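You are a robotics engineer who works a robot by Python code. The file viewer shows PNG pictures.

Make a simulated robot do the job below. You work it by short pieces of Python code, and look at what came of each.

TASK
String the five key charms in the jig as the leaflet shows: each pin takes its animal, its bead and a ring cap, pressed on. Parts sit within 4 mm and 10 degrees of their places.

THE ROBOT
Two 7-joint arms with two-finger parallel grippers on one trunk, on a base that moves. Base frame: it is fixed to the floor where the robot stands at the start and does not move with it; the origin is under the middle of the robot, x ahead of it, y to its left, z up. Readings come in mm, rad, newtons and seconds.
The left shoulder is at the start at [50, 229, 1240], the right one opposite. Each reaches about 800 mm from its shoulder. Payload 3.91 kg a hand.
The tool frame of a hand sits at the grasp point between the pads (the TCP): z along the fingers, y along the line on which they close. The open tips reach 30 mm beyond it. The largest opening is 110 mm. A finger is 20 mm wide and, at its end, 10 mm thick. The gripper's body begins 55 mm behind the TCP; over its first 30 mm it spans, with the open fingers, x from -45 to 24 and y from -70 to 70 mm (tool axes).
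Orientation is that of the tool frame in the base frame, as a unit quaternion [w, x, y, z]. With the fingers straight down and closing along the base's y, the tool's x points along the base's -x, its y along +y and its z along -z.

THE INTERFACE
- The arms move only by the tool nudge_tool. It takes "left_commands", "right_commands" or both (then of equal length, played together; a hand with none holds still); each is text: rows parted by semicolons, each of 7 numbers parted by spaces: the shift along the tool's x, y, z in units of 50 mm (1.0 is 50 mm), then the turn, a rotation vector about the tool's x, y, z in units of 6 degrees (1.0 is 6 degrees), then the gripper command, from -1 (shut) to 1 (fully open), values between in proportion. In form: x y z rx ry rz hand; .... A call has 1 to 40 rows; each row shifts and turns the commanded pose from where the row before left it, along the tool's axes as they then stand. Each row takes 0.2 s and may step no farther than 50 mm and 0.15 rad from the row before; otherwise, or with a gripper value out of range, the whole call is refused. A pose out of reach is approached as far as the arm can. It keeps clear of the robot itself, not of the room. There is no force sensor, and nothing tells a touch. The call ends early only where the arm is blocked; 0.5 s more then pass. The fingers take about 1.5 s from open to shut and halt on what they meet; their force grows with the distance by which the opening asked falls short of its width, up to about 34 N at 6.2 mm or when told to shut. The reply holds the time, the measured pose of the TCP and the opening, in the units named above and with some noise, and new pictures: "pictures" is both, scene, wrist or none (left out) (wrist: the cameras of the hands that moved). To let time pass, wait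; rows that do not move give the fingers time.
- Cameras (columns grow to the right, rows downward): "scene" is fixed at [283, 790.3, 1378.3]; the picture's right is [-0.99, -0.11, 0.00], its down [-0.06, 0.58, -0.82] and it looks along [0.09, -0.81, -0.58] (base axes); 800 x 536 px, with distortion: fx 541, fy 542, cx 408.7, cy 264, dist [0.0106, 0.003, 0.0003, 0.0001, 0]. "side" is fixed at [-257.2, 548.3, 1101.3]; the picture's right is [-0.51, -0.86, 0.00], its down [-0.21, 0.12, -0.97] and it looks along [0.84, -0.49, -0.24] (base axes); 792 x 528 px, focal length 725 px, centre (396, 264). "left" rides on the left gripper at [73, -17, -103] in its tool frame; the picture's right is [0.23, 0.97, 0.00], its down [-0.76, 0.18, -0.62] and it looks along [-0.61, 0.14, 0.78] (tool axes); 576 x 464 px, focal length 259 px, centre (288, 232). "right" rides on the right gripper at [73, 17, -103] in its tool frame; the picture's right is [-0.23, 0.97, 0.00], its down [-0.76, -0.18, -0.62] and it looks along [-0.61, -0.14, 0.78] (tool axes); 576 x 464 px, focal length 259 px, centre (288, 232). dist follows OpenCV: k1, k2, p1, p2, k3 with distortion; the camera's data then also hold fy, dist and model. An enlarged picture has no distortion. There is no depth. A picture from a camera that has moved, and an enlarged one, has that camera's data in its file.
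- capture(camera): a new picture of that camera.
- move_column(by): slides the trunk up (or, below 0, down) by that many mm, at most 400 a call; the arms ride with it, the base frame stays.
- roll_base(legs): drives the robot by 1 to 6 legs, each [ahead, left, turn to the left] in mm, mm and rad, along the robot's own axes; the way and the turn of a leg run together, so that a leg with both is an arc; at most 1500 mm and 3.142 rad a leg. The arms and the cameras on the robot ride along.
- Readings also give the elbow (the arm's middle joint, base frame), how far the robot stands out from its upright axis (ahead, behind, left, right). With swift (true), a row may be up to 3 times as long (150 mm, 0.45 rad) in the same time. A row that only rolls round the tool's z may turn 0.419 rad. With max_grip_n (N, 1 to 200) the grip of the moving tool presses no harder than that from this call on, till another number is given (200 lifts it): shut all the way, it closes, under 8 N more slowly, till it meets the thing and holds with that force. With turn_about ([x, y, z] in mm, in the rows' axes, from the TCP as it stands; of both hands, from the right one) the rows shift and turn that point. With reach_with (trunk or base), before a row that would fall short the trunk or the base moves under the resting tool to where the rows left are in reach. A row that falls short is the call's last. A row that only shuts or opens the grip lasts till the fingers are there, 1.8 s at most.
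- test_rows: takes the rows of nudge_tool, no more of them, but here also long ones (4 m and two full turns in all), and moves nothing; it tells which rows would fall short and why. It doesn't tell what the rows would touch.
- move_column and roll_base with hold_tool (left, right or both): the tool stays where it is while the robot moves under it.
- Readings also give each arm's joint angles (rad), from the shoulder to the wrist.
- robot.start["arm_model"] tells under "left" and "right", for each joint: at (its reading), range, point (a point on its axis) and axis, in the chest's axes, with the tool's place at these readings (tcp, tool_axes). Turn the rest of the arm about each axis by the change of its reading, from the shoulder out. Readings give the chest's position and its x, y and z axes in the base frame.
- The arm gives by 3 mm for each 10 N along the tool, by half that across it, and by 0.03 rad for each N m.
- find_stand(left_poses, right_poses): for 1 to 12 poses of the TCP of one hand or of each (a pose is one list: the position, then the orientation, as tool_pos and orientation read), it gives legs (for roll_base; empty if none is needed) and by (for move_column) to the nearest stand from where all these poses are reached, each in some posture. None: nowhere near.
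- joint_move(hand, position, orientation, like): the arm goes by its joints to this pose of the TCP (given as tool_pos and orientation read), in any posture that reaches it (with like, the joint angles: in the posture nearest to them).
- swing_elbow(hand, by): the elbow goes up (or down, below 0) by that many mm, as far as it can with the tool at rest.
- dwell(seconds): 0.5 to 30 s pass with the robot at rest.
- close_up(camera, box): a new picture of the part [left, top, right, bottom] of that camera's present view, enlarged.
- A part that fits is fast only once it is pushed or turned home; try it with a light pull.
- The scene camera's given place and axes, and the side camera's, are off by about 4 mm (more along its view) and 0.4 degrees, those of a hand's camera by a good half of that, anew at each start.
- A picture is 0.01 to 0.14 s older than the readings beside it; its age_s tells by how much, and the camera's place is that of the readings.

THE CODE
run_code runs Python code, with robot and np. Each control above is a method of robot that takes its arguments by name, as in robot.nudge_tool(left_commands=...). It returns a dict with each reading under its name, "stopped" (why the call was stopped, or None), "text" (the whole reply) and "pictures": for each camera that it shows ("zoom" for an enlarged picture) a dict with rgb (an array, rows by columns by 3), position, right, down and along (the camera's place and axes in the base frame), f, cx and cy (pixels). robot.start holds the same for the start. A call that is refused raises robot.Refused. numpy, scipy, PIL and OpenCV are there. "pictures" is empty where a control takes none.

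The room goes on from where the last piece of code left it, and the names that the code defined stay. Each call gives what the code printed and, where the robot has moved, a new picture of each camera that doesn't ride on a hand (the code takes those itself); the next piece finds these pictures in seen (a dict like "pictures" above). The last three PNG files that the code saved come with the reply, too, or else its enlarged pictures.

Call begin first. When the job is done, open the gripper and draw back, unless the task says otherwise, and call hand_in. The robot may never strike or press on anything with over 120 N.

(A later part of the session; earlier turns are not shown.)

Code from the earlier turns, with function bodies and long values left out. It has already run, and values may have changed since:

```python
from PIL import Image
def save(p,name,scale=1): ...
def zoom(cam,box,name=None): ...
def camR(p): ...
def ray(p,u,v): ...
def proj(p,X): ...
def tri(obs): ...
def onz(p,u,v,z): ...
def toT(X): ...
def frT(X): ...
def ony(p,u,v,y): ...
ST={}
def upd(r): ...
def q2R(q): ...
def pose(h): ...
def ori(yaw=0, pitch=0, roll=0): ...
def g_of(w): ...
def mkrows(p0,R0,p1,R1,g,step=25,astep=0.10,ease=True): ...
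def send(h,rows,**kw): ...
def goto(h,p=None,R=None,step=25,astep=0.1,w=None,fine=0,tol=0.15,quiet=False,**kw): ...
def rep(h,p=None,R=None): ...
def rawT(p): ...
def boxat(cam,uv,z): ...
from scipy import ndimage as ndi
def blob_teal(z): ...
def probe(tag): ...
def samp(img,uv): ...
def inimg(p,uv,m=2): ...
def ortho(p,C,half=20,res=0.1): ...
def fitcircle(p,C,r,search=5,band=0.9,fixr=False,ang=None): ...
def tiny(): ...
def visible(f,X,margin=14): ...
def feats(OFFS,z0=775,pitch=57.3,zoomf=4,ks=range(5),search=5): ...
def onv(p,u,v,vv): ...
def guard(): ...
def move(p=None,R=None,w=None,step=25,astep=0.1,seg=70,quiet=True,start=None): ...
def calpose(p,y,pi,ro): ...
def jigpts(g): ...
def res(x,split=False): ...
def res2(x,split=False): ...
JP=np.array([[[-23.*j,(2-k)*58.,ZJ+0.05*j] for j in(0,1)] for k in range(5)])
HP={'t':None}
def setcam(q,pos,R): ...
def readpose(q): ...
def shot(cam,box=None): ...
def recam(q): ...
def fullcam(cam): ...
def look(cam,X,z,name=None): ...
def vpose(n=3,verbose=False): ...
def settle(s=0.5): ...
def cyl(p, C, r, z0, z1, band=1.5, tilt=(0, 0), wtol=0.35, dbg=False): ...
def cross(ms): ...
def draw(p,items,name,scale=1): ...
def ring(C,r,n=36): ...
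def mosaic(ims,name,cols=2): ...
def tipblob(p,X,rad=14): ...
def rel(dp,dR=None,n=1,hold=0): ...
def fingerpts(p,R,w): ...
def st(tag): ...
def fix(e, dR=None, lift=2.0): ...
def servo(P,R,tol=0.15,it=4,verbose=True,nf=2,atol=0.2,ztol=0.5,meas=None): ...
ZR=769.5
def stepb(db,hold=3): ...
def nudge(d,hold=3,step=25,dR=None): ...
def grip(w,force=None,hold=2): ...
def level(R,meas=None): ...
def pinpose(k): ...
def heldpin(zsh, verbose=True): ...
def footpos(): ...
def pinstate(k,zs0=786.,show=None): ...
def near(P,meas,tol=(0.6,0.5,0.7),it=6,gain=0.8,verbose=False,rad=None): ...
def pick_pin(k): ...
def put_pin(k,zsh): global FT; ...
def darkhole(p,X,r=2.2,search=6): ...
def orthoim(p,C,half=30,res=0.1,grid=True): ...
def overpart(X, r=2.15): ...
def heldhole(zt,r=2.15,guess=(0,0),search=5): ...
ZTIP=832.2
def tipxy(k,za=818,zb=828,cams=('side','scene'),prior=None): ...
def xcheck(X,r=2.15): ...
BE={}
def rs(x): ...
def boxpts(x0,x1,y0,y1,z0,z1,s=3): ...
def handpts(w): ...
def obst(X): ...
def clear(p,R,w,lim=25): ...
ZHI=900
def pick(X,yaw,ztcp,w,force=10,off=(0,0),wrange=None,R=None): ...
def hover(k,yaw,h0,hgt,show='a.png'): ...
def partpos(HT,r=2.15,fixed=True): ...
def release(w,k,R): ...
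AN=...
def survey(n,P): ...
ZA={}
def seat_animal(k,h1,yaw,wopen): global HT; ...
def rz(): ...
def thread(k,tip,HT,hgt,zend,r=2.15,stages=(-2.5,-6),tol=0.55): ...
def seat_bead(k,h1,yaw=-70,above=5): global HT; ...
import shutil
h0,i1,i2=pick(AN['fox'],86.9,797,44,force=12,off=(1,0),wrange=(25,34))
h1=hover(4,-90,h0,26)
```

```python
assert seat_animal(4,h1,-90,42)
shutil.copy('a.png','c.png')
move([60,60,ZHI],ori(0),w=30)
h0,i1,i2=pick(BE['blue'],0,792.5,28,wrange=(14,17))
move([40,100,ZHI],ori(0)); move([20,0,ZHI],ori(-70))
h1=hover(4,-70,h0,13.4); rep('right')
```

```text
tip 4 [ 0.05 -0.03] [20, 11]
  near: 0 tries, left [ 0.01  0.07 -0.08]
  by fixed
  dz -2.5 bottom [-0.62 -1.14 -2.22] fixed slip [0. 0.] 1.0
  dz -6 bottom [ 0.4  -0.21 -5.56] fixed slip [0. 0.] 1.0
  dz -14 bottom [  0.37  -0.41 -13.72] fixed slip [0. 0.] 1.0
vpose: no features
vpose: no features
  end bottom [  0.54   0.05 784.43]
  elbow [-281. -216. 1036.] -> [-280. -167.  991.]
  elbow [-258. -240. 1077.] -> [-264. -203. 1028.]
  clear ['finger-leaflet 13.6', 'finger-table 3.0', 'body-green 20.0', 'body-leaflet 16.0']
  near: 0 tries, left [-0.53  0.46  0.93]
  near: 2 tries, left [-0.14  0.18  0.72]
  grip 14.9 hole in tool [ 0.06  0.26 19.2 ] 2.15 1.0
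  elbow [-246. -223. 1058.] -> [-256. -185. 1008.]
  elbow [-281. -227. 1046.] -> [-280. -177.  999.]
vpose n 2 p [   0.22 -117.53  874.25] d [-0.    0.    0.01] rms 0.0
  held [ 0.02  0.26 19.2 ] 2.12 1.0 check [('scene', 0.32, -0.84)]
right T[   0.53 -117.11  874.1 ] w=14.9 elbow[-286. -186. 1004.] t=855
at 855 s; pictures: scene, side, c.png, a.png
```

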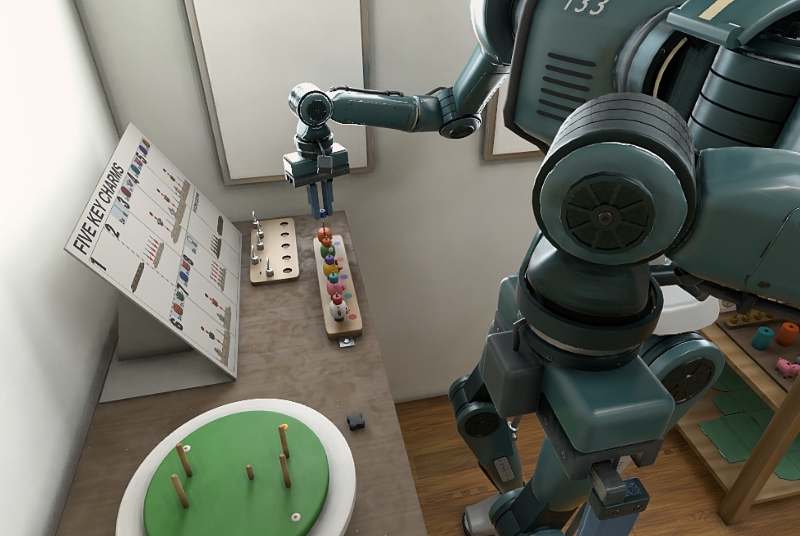

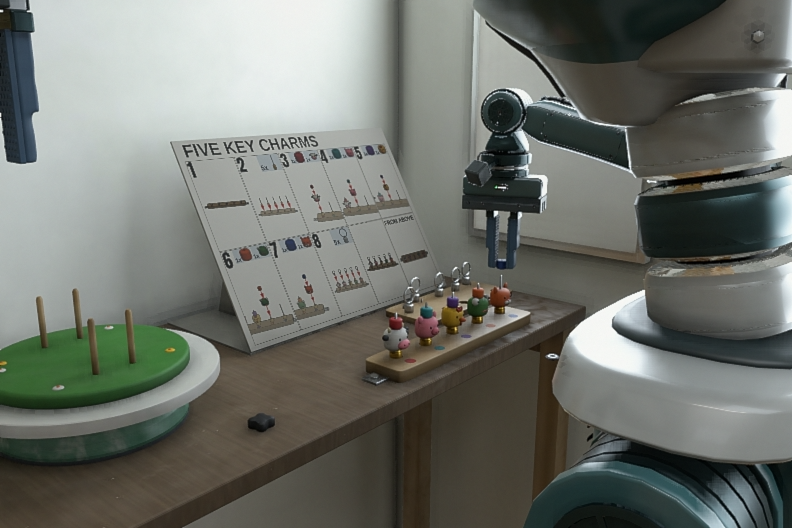

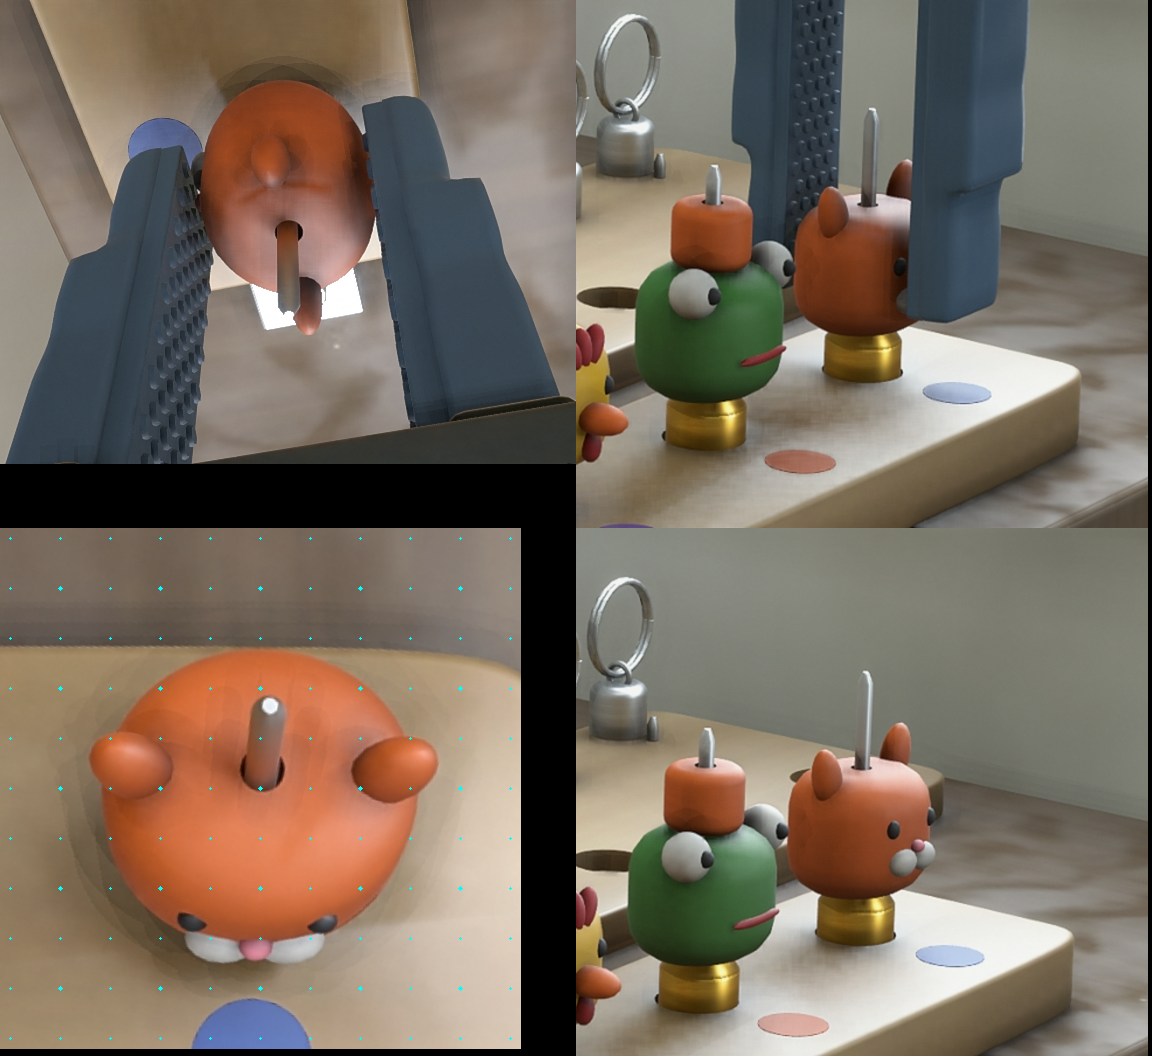

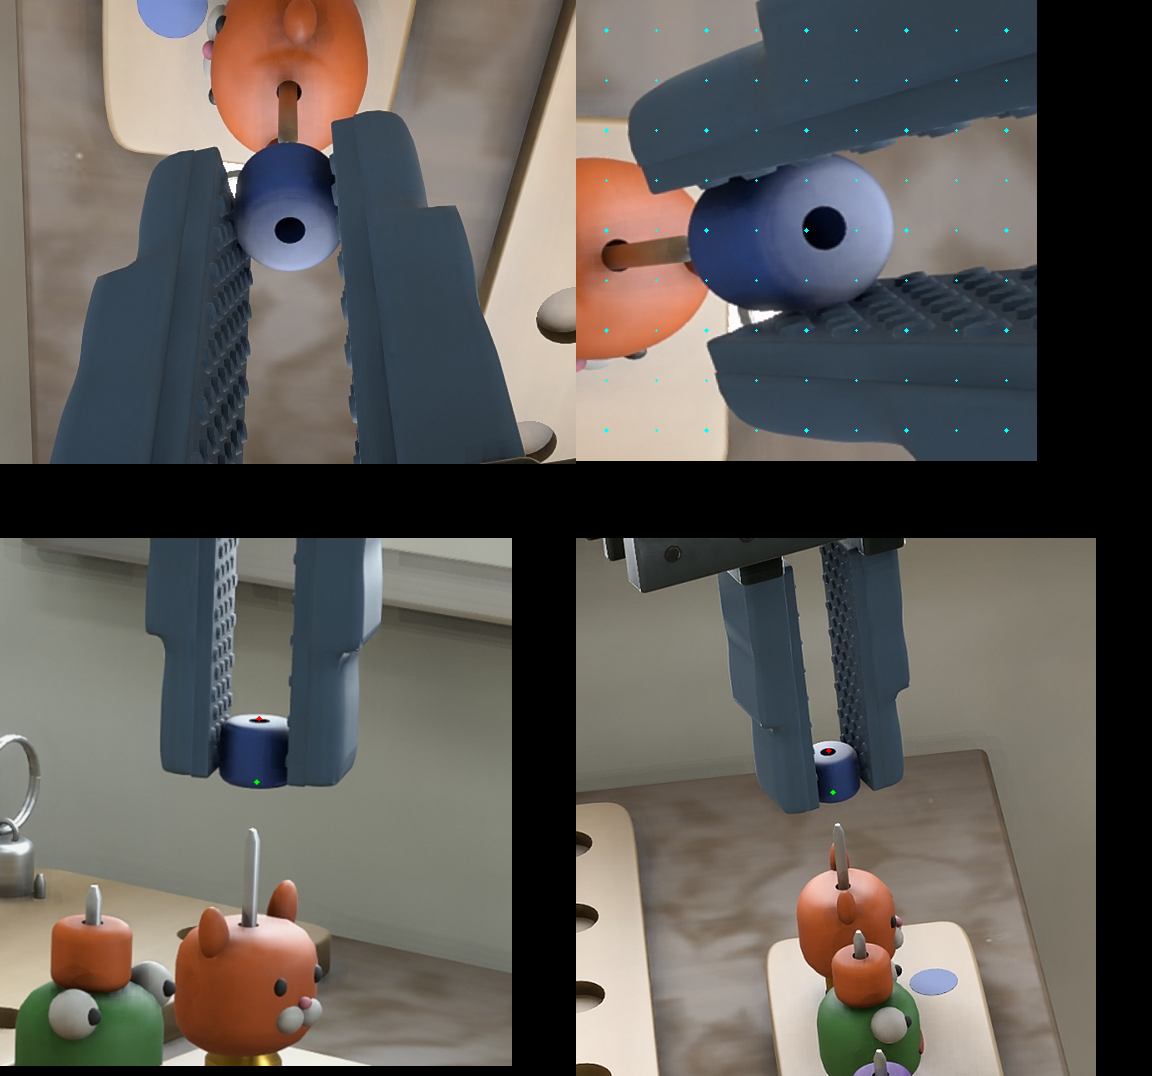

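```python
seat_bead(4,h1,above=6)
CAPS=np.array([[106.,-39],[135,-89],[125,-134],[125,-179],[134,-223]])
CV=[]
move([60,-60,ZHI],ori(0))
for P in([130,-80,890],[135,-200,890]):
    move(P,ori(0)); settle(); CV.append([look('right',[*c,785],5) for c in CAPS])
move([60,-100,960],ori(0)); settle()
mosaic([orthoim(CV[0 if i<3 else 1][i],[*CAPS[i],797],20) for i in range(5)],'a.png',3)
zs=look('side',[*CAPS[2],790],6); zc=look('scene',[*CAPS[2],790],6)
mosaic([zs,zc],'c.png')
```

```text
tip 4 [ 0.28 -0.45] [21, 15]
  near: 4 tries, left [-0.29  0.27  0.98]
  by fixed
  dz -2.5 bottom [ 0.47  0.27 -2.37] fixed slip [ 0. -0.] 1.0
  dz -6 bottom [-0.49  0.5  -5.96] fixed slip [ 0. -0.] 1.0
  end bottom [ -0.53   0.79 818.48]
  elbow [-199. -222. 1078.] -> [-196. -179. 1030.]
at 880 s; pictures: scene, side, b.png, a.png, c.png
```

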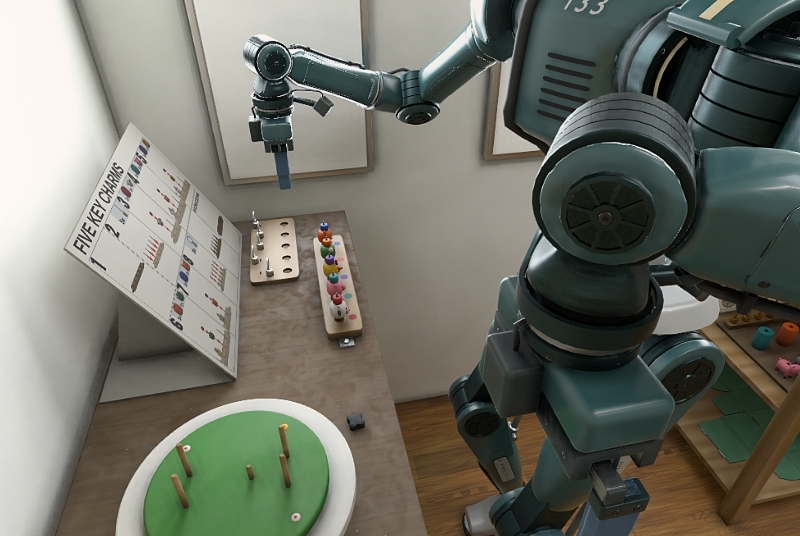

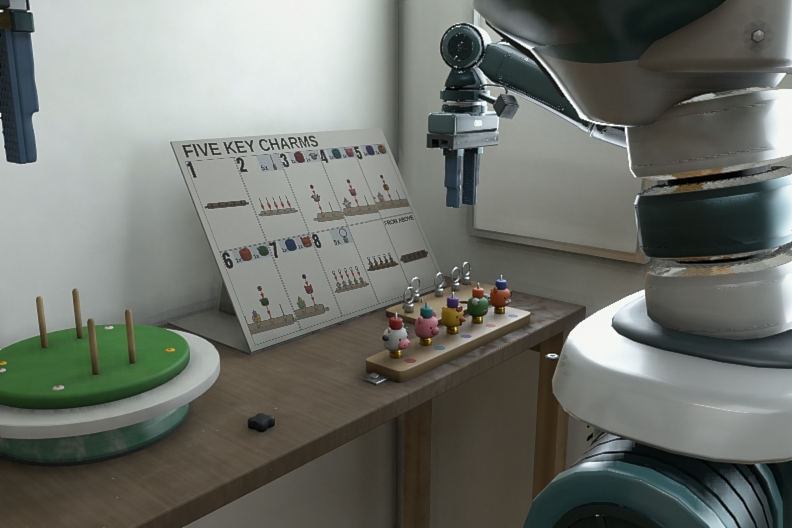

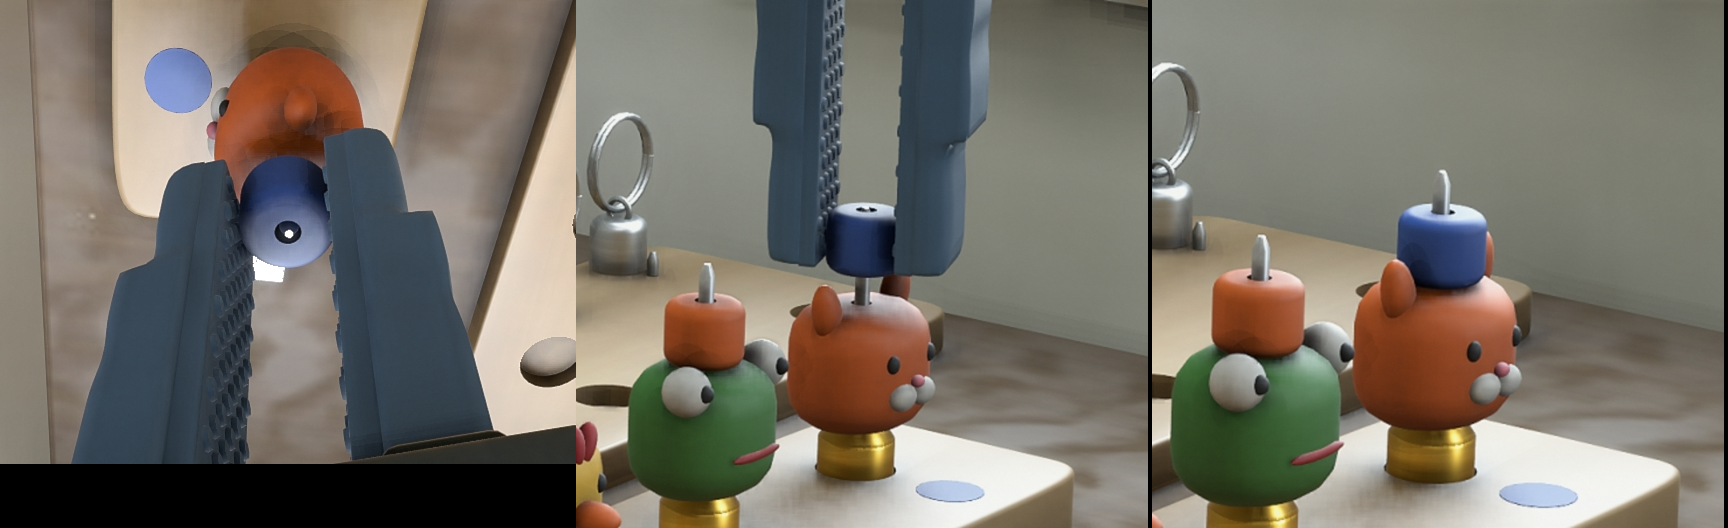

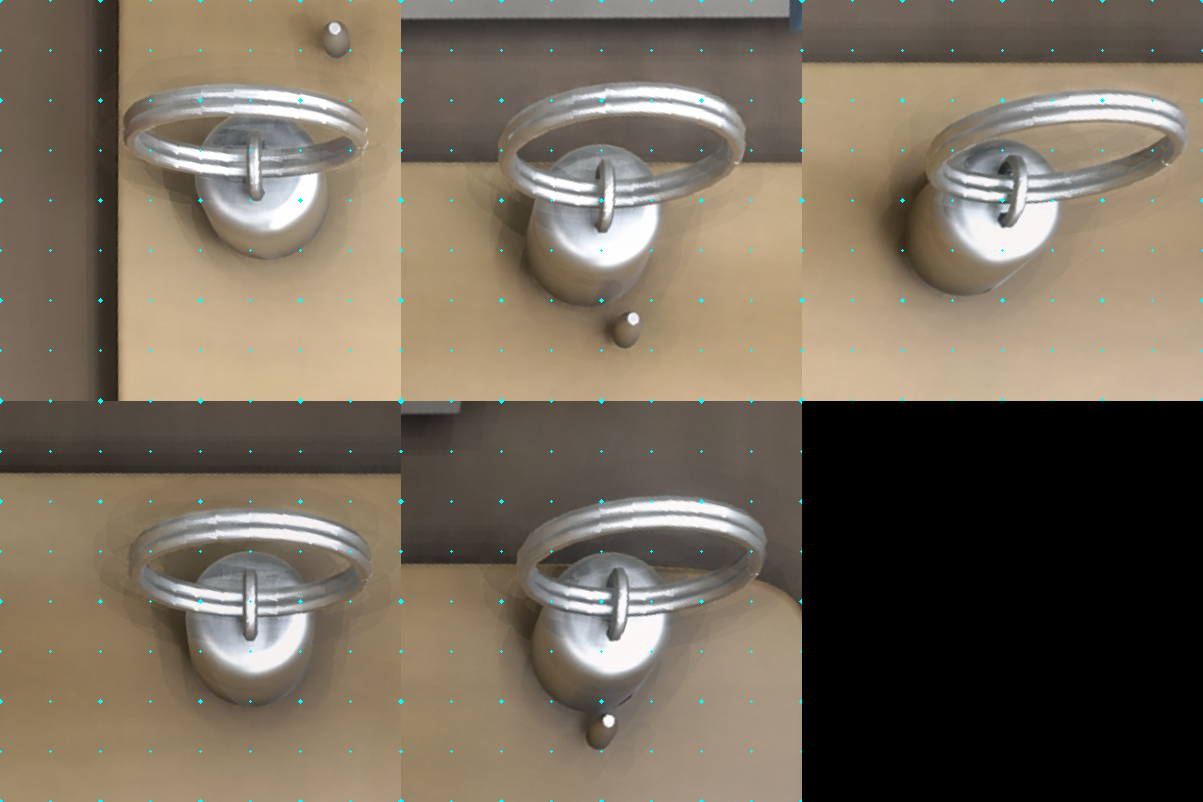

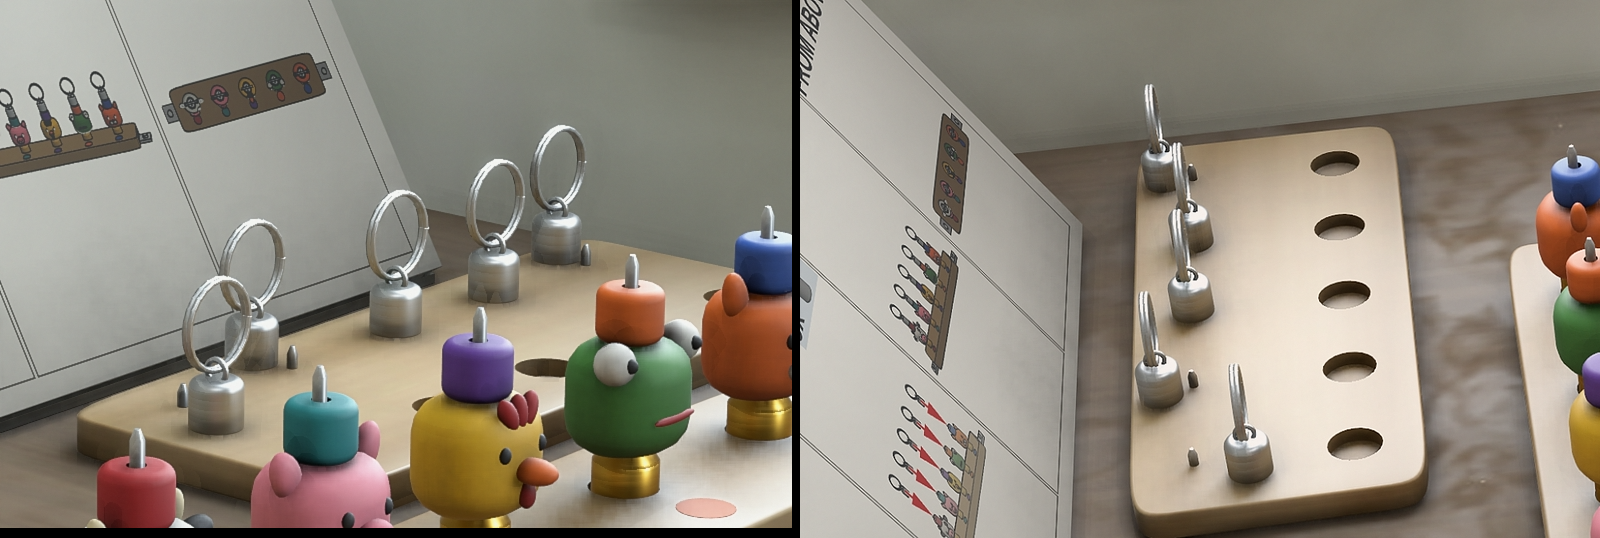

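```python
CAPS=np.array([[107.8,-44.8],[134.5,-89],[125.5,-139.5],[125.5,-184],[134,-224]])
for i in range(5):
    ims=[zs,zc]+[CV[j][i] for j in(0,1)]
    for it in range(2):
        ms=[cyl(q,CAPS[i],7,772,779,band=2.5 if it==0 else 1,wtol=0.5) for q in ims[:2]]
        x,r=cross(ms); CAPS[i]=x
    ms=[cyl(q,CAPS[i],7,772,779,band=1.5,wtol=0.5) for q in ims]
    print(i,CAPS[i],[m and (round(m['off'],2),round(m['hw'],2),round(m['s'])) for m in ms])
PEG=[tri([(zs,*a),(zc,*b)]) for a,b in(((183,383),(393,448)),((292,345),(392,370)),((587,244),(392,164)))]; print(PEG)
z=look('side',[*CAPS[2],790],12)
it=[(ring([*CAPS[2],h],r_),c) for h,r_,c in((769.5,7,(255,0,0)),(781,7,(0,255,0)),(782.7,5,(0,0,255)))]
th=np.linspace(0,2*np.pi,40); it.append((np.stack([CAPS[2][0]+0*th,CAPS[2][1]+12.3*np.cos(th),797+12.3*np.sin(th)],-1),(255,0,255)))
draw(z,it,'a.png',1.4)
```

```text
0 [106.22 -45.75] [(np.float64(-0.08), np.float64(7.0), 2), (np.float64(-0.0), np.float64(6.5), 5), (np.float64(0.2), np.float64(7.5), 4), (np.float64(-1.45), np.float64(6.63), 4)]
1 [134.02 -84.39] [(np.float64(-0.0), np.float64(6.9), 48), (np.float64(0.6), np.float64(7.05), 8), (np.float64(-1.35), np.float64(7.05), 3), (np.float64(-1.18), np.float64(6.5), 4)]
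2 [ 122.5  -130.37] [(np.float64(-0.0), np.float64(6.9), 35), (np.float64(-0.0), np.float64(6.55), 3), (np.float64(-1.0), np.float64(6.58), 1), (np.float64(0.92), np.float64(6.58), 5)]
3 [ 125.69 -178.35] [(np.float64(-0.0), np.float64(6.9), 42), (np.float64(0.07), np.float64(7.1), 18), (np.float64(1.22), np.float64(7.32), 5), (np.float64(-0.03), np.float64(7.12), 1)]
4 [ 135.65 -222.62] [(np.float64(-1.03), np.float64(7.4), 11), (np.float64(-0.08), np.float64(7.5), 15), (np.float64(1.25), np.float64(6.7), 16), (np.float64(-0.9), np.float64(7.5), 10)]
[(array([129.12, -51.15, 776.  ]), [0.12, 0.12]), (array([129.39, -95.27, 775.98]), [0.1, 0.1]), (array([ 129.32, -227.74,  775.85]), [0.01, 0.01])]
at 880 s; pictures: a.png
```

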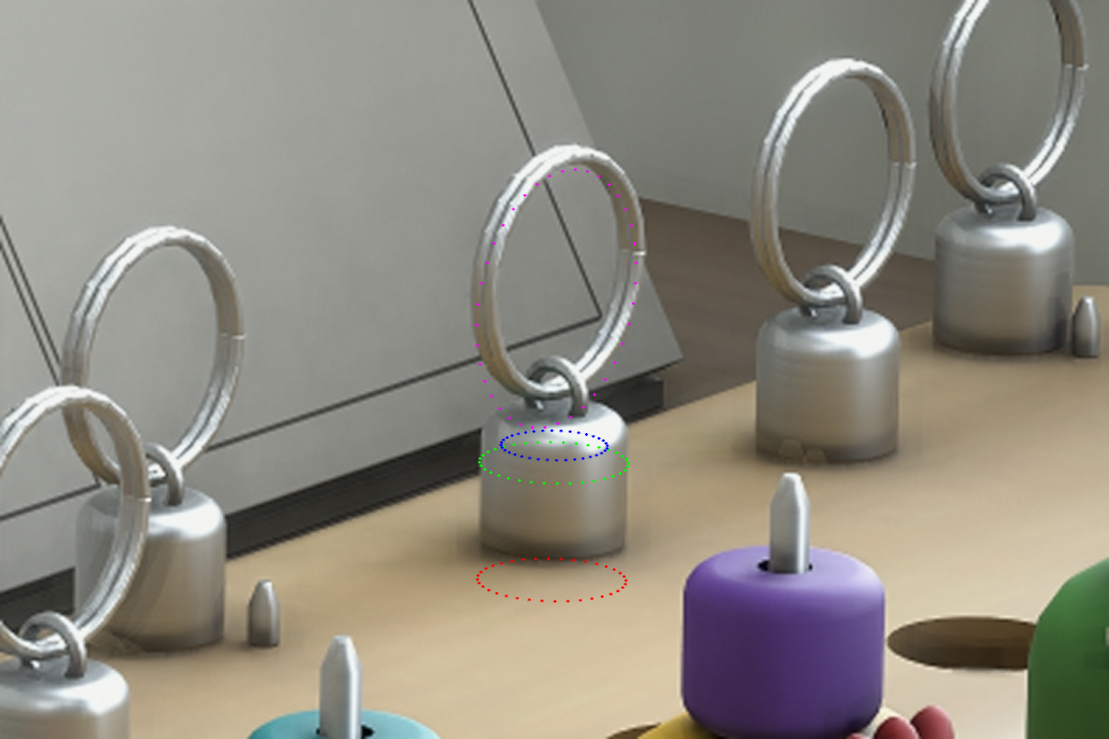

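```python
CAPS=np.array([[111.5,-45.5],[139.8,-94.3],[129.4,-140],[129.4,-184],[139,-228.8]])
for i in range(5):
    ims=[zs,zc]+[CV[j][i] for j in(0,1)]
    ms=[cyl(q,CAPS[i],6.95,772,779,band=2,wtol=0.2) for q in ims]
    x,r=cross(ms[:2]); print(i,x,[m and (float(round(m['off'],2)),float(round(m['hw'],2)),round(m['s'])) for m in ms]); CAPS[i]=x
def capmodel(C,z0):
    it=[(ring([*C[:2],z0+h],r_),c) for h,r_,c in((0,6.95,(255,0,0)),(11.5,6.95,(0,255,0)),(13.5,5,(0,0,255)))]
    th=np.linspace(0,2*np.pi,40); it.append((np.stack([C[0]+0*th,C[1]+12.3*np.cos(th),z0+27.7+12.3*np.sin(th)],-1),(255,0,255))); return it
it=sum([capmodel(c,769.5) for c in CAPS],[])
z=look('side',[*CAPS[2],790],12)
mosaic([draw(z,it,None),draw(look('scene',[*CAPS[2],790],7),it,None)],'a.png')
```

```text
0 [112.33 -44.08] [(1.55, 6.97, 33), (0.95, 6.95, 95), (1.55, 6.75, 24), (0.67, 6.93, 16)]
1 [139.89 -91.71] [(1.7, 6.95, 40), (0.37, 6.95, 63), (0.07, 7.12, 7), (-0.48, 7.15, 8)]
2 [ 129.83 -140.08] [(0.3, 6.97, 39), (0.42, 6.95, 72), (1.62, 6.75, 15), (0.77, 6.75, 13)]
3 [ 129.86 -184.13] [(0.3, 6.95, 41), (0.45, 6.95, 61), (1.97, 7.0, 9), (0.5, 6.75, 44)]
4 [ 139.7  -227.49] [(1.32, 7.07, 8), (0.82, 6.78, 68), (1.87, 7.02, 17), (1.97, 6.83, 16)]
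at 880 s; pictures: a.png
```

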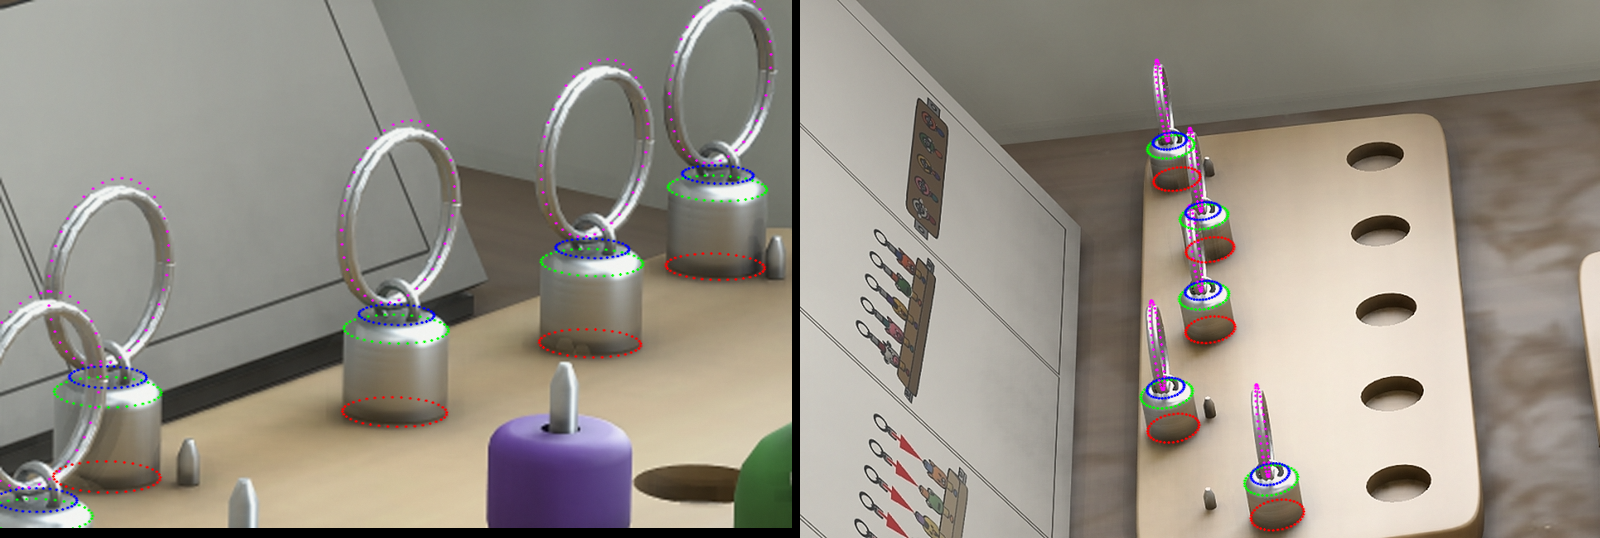

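```python
ZHI=925; ZBT=825.0
def pick_cap(C,ztip,yaw=-90,w=24,force=28,off=(0,0),zbase=ZR):
    R=ori(yaw); G=np.array([C[0]+off[0],C[1]+off[1],ztip+30]); print('  clear',clear(G,R,w)); p,Rc=pose('right')
    if p[2]<ZHI-5: move([p[0],p[1],ZHI],Rc)
    move([G[0],G[1],ZHI],R,w=w); move([G[0],G[1],850],R,step=15); settle(); level(R)
    near([G[0],G[1],850],rz,tol=(1,1,1.5)); nudge(G+[0,0,8]-rz(),step=6); near(G+[0,0,8],rz,tol=(0.9,1.0,1.0))
    nudge((G-rz())*[0.5,0.5,1],step=3); near(G,rz,tol=(0.9,1.2,0.8)); P1=rz()
    X=np.r_[C,zbase+7]; i1=look('right',X,4)
    wd=grip(0,force,6); settle(); i2=look('right',X,4); P2=rz(); CT=(np.r_[C,zbase]-(P1+P2)/2)@HP['R']; CT[1]=0.15
    print('  grip',wd,'cap foot in tool',CT); assert 10<wd<15
    nudge([0,0,12],step=2,hold=0); move([G[0],G[1],ZHI],R,step=15)
    return CT,i1,i2
def hover_cap(k,CT,yaw=-90,dz=9):
    R=ori(yaw); o=R@CT; v=JP[k,0,1]
    move([-o[0],v-o[1],ZHI],R); move([-o[0],v-o[1],ZTIP+dz-o[2]],R,step=10); settle(); level(R); vpose(5,True)
    return HP['p']+HP['R']@CT
move([100,-120,ZHI],ori(-90),w=24)
CT,i1,i2=pick_cap(CAPS[2],773.0)
X=hover_cap(0,CT); print(X)
ims=[draw(look(c,X+[0,0,3],zz),capmodel(X,X[2])[:3],None) for c,zz in(('right',5),('side',12),('scene',12))]
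mosaic(ims+[i2],'a.png')
```

```text
clear ['finger-leaflet 23.4', 'finger-table 13.5', 'body-leaflet 22.6']
  near: 1 tries, left [ 0.77 -0.49  0.71]
  near: 0 tries, left [-0.4   0.24  0.94]
  near: 0 tries, left [-0.72 -0.69 -0.6 ]
  grip 12.7 cap foot in tool [-0.77  0.15 34.1 ]
vpose n 1 p [  0.17 116.86 877.61] d [-0.38 -0.11  0.17] rms 0.0
[  0.19 116.03 843.51]
at 905 s; pictures: scene, side, a.png
```

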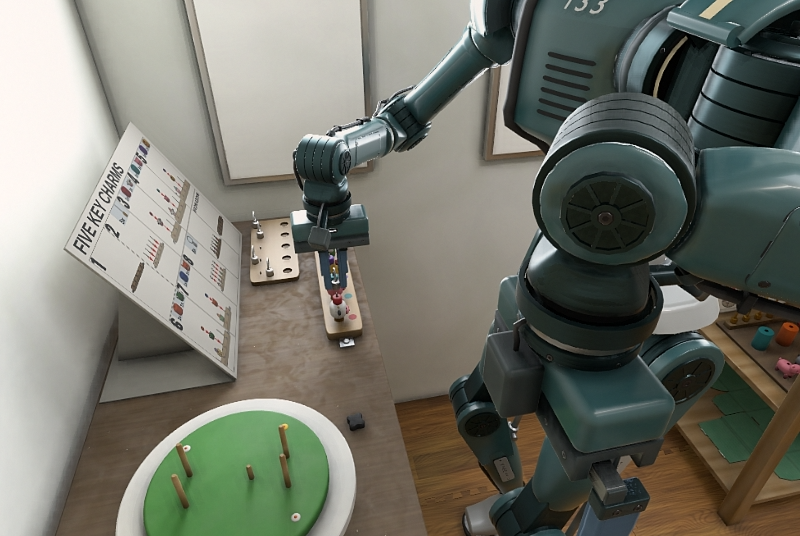

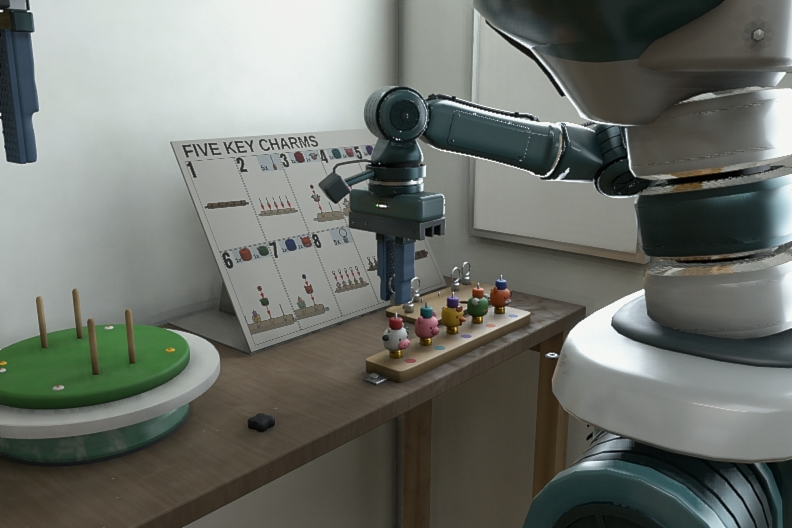

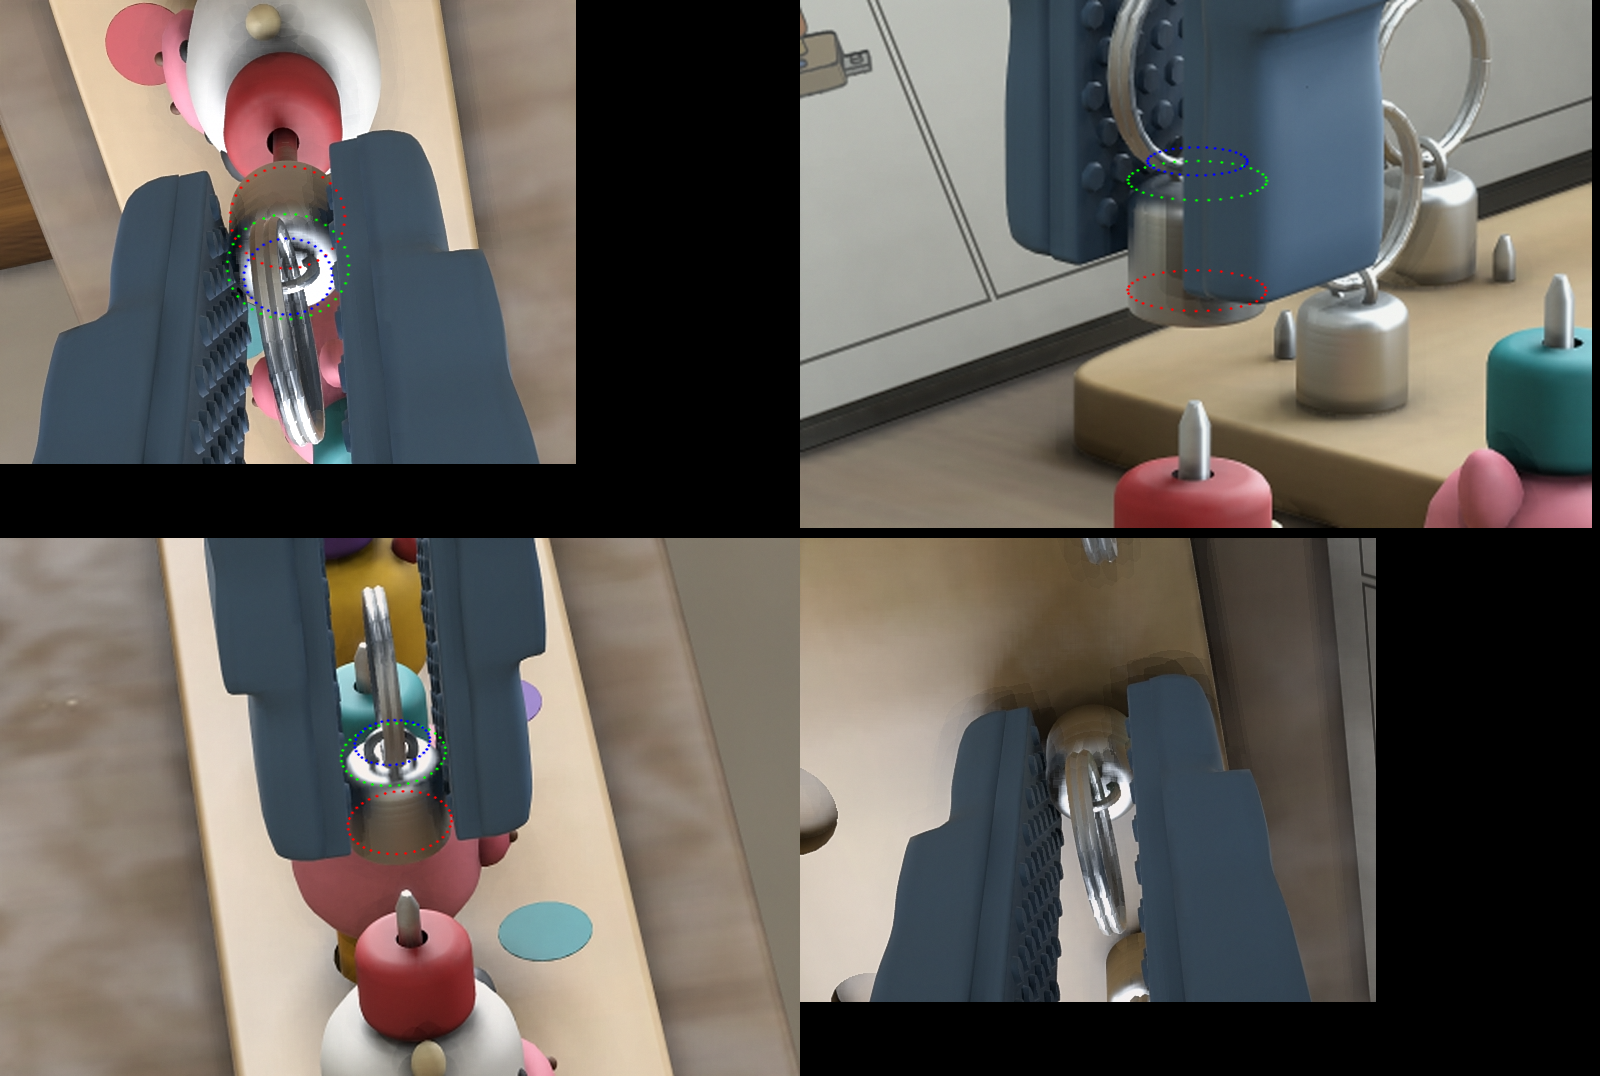

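```python
def edgefit(p,P,N,band,res=0.025):
    # P: points (n,3) on a predicted edge, N: directions (n,3) or (3,) ; returns the common shift along N and its strength
    t=np.arange(-band-0.6,band+0.6,res); X=P[:,None]+t[None,:,None]*np.broadcast_to(N,P.shape)[:,None]
    uv=proj(p,X); pr=samp(p['rgb'].astype(np.float32),uv); px=np.linalg.norm(uv[0,-1]-uv[0,0])/(t[-1]-t[0])
    g=np.linalg.norm(np.gradient(ndi.gaussian_filter1d(pr,0.6/px/res,axis=1),axis=1),axis=-1)/res/px
    g=np.sqrt(g).mean(0)**2; g[np.abs(t)>band]=0; i=g.argmax(); return t[i],g[i]
def latdir(p,C):
    d=np.array(C[:2])-p['position'][:2]; d=d/np.linalg.norm(d); return np.r_[d,0],np.array([-d[1],d[0],0])
RCAP=6.95
def cap_z(zs,X,band=2.5,a=(-15,70)):
    d,n=latdir(zs,X); th=np.radians(np.linspace(*a,25)); P=X+(RCAP-0.25)*(np.outer(np.cos(th),-d)+np.outer(np.sin(th),n))
    return edgefit(zs,P,np.array([0,0,1.]),band)
def capmeas(X0,gz,verbose=False,band=2.0):
    # gz: height of the fingertips above the cap's foot
    X=np.array(X0,float); zs=look('side',X+[0,0,5],6); zc=look('scene',X+[0,0,10],6); w=ST['right_gripper_width']
    m1=cyl(zc,X,w/2+10.4,X[2]+gz+6,X[2]+gz+18,band=band,wtol=0.8)
    d,n=latdir(zs,X); P=X+RCAP*n+np.outer(np.linspace(2,9.5,20),[0,0,1]); t,s=edgefit(zs,P,n,band)
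    x,_=cross([m1,dict(n=n[:2],c=n[:2]@X[:2]+t)]); X[:2]=x
    dz,s2=cap_z(zs,X); X[2]+=dz
    if verbose: print('  cap',X,'fingers hw',round(m1['hw'],2),'s',round(m1['s']),round(s),round(s2))
    return X
X1=capmeas(X+[0,0,-1],5,True); X1=capmeas(X1,5,True)
tip=tipxy(0,826,829.3)
ims=[draw(look(c,X1+[0,0,-2],zz),capmodel(X1,X1[2])[:1]+[(np.r_[tip,ZTIP],(0,255,0))],None) for c,zz in(('side',16),('scene',16))]
mosaic(ims,'a.png')
```

```text
cap [  0.99 115.1  841.31] fingers hw 17.5 s 27 38 56
  cap [  1.04 115.04 841.29] fingers hw 17.5 s 24 44 58
  tip 0 [0.31 0.21] [69, 96]
at 905 s; pictures: a.png
```

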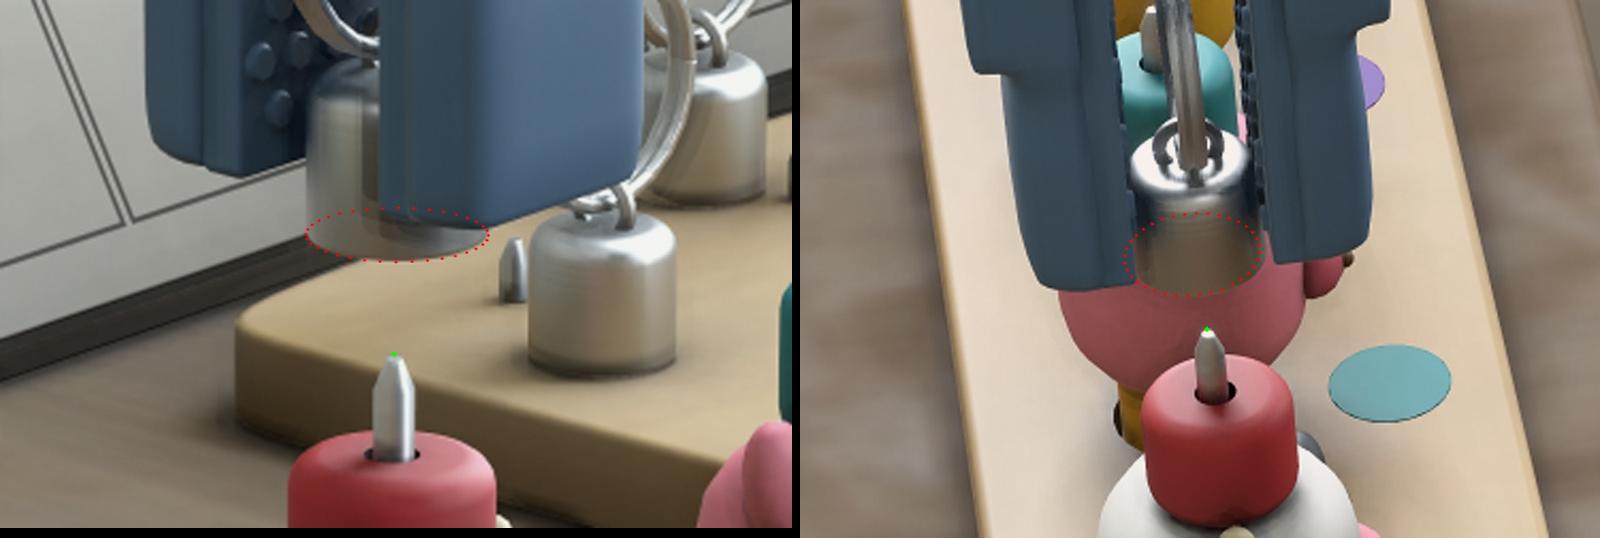

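```python
def capmeas(X0,gz,verbose=False,band=2.0):
    X=np.array(X0,float); zs=look('side',X+[0,0,5],6); zc=look('scene',X+[0,0,10],6); w=ST['right_gripper_width']
    m1=cyl(zc,X,w/2+12.2,X[2]+gz+6,X[2]+gz+15,band=band,wtol=0.9)
    d,n=latdir(zs,X); P=X+RCAP*n+np.outer(np.linspace(2,9.5,20),[0,0,1]); t,s=edgefit(zs,P,n,band)
    x,_=cross([m1,dict(n=n[:2],c=n[:2]@X[:2]+t)]); X[:2]=x
    dz,s2=cap_z(zs,X); X[2]+=dz
    if verbose:
        m2=cyl(zc,X,1.6,X[2]+22,X[2]+34,band=1.5,wtol=0.4)
        print('  cap',X,'fingers hw',round(m1['hw'],2),'s',round(m1['s']),round(s),round(s2),'ring off',round(m2['off'],2),round(m2['hw'],2))
    return X
X1=capmeas(X1,5,True); X1=capmeas(X1,5,True)
ims=[draw(look(c,X1+[0,0,-2],zz),capmodel(X1,X1[2])[:3]+[(np.r_[tip,ZTIP],(0,255,0))],None) for c,zz in(('side',16),('scene',16))]
mosaic(ims,'a.png')
```

```text
cap [  0.38 115.81 841.59] fingers hw 18.28 s 111 44 58 ring off -0.28 1.43
  cap [  0.36 115.84 841.61] fingers hw 18.25 s 111 44 58 ring off -0.28 1.45
at 905 s; pictures: a.png
```

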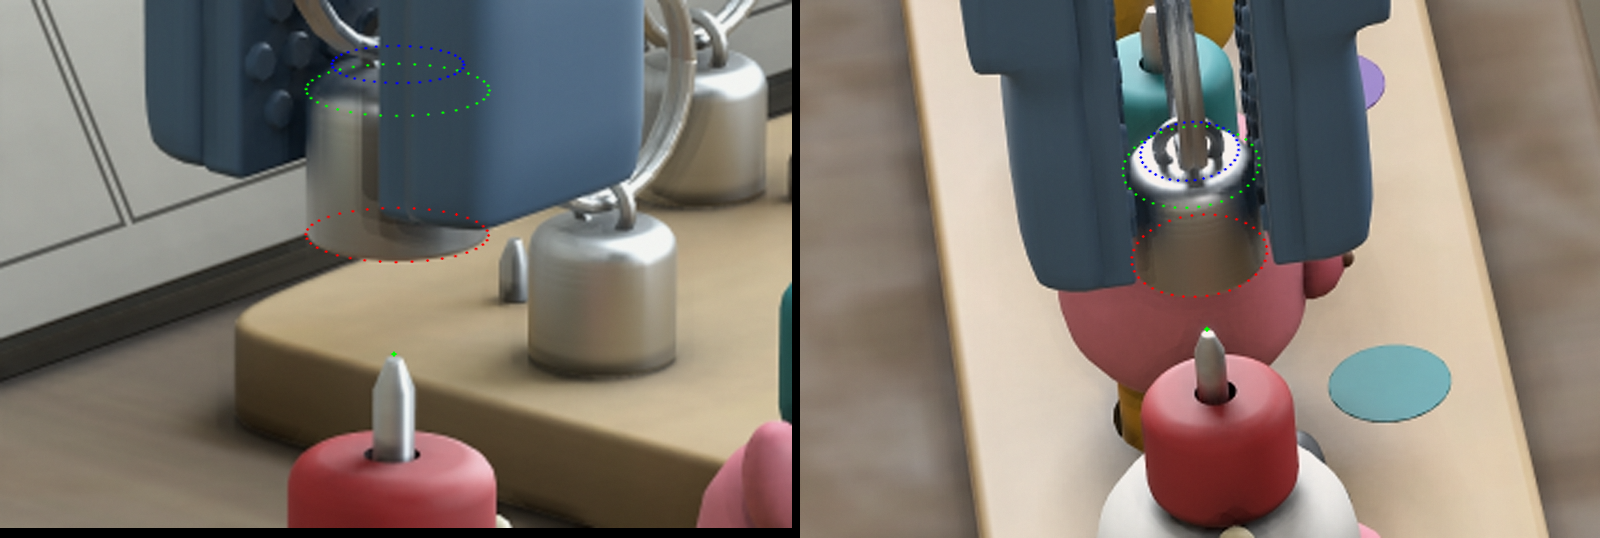

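```python
def cap_now(gz=5,verbose=False):
    p=rz(); return capmeas(p+HP['R']@CT,gz,verbose)
def cap_ref(X):
    global CT
    p=rz(); CT=(X-p)@HP['R']
cap_ref(X1); print(CT)
T=np.r_[tip,ZTIP]
nudge(T+[0,0,2.5]-X1,step=4)
e=near(T+[0,0,2],cap_now,tol=(0.5,0.5,1.0),it=14,rad=0.45)
b=T+[0,0,2]-e; ims=[]
for i in range(4):
    nudge([*(0.5*(T-b)[:2]),-2],step=1); b=cap_now(verbose=False); print(i,'cap-tip',b-T,'hand z',HP['p'][2]-CT[2]-T[2])
    ims.append(look('side',[*tip,828],12)['rgb'][:,200:-200])
mosaic(ims,'a.png',4)
```

```text
[-0.96  0.32 36.  ]
  near: 2 tries, left [-0.15  0.19 -0.05]
0 cap-tip [-0.87 -0.04 -0.47] hand z -1.3941111341167698
1 cap-tip [-0.14 -0.25 -2.28] hand z -1.80569692801771
2 cap-tip [ 0.96  0.22 -4.43] hand z -4.860269325330478
3 cap-tip [-0.12 -0.53 -6.32] hand z -6.998123159502484
at 913 s; pictures: scene, side, a.png
```

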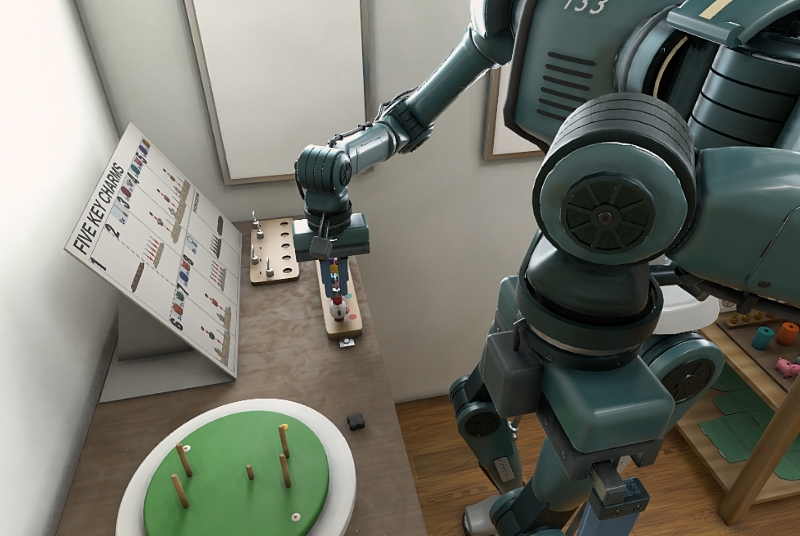

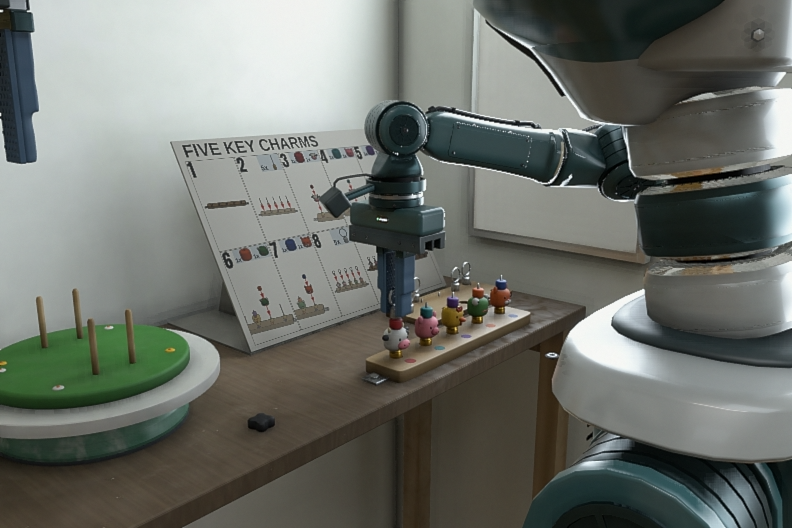

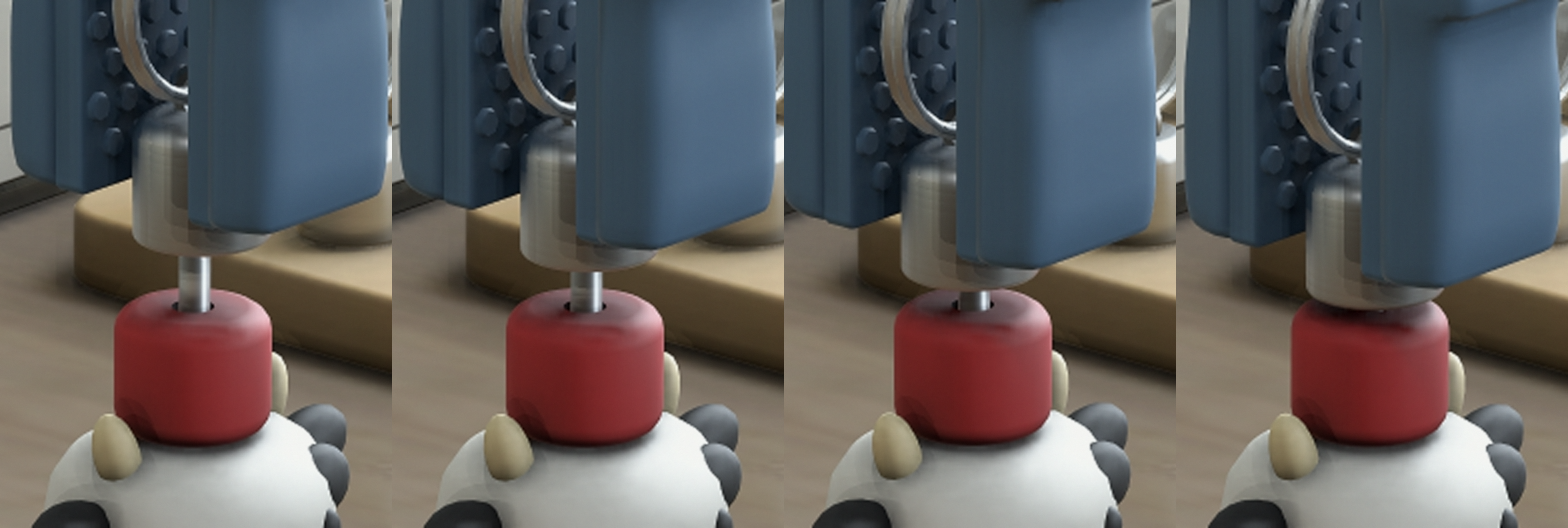

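```python
ims=[]
for i in range(4):
    r=nudge([0,0,-1.5],step=1); b=cap_now(); print(i,'cap-tip',b-T,'hand z',round(HP['p'][2]-CT[2]-T[2],2),r['stopped'],ST['right_gripper_width'])
    ims.append(look('side',[*tip,820],10)['rgb'][:,200:-200])
    if r['stopped']: break
mosaic(ims,'a.png',4)
```

```text
0 cap-tip [ 0.27  0.54 -7.24] hand z -7.84 None 12.6
1 cap-tip [ 0.38  0.7  -7.3 ] hand z -7.88 None 12.6
2 cap-tip [ 0.37  0.85 -7.46] hand z -8.06 None 12.6
3 cap-tip [ 0.56  0.79 -7.45] hand z -8.09 None 12.7
at 917 s; pictures: scene, side, a.png
```

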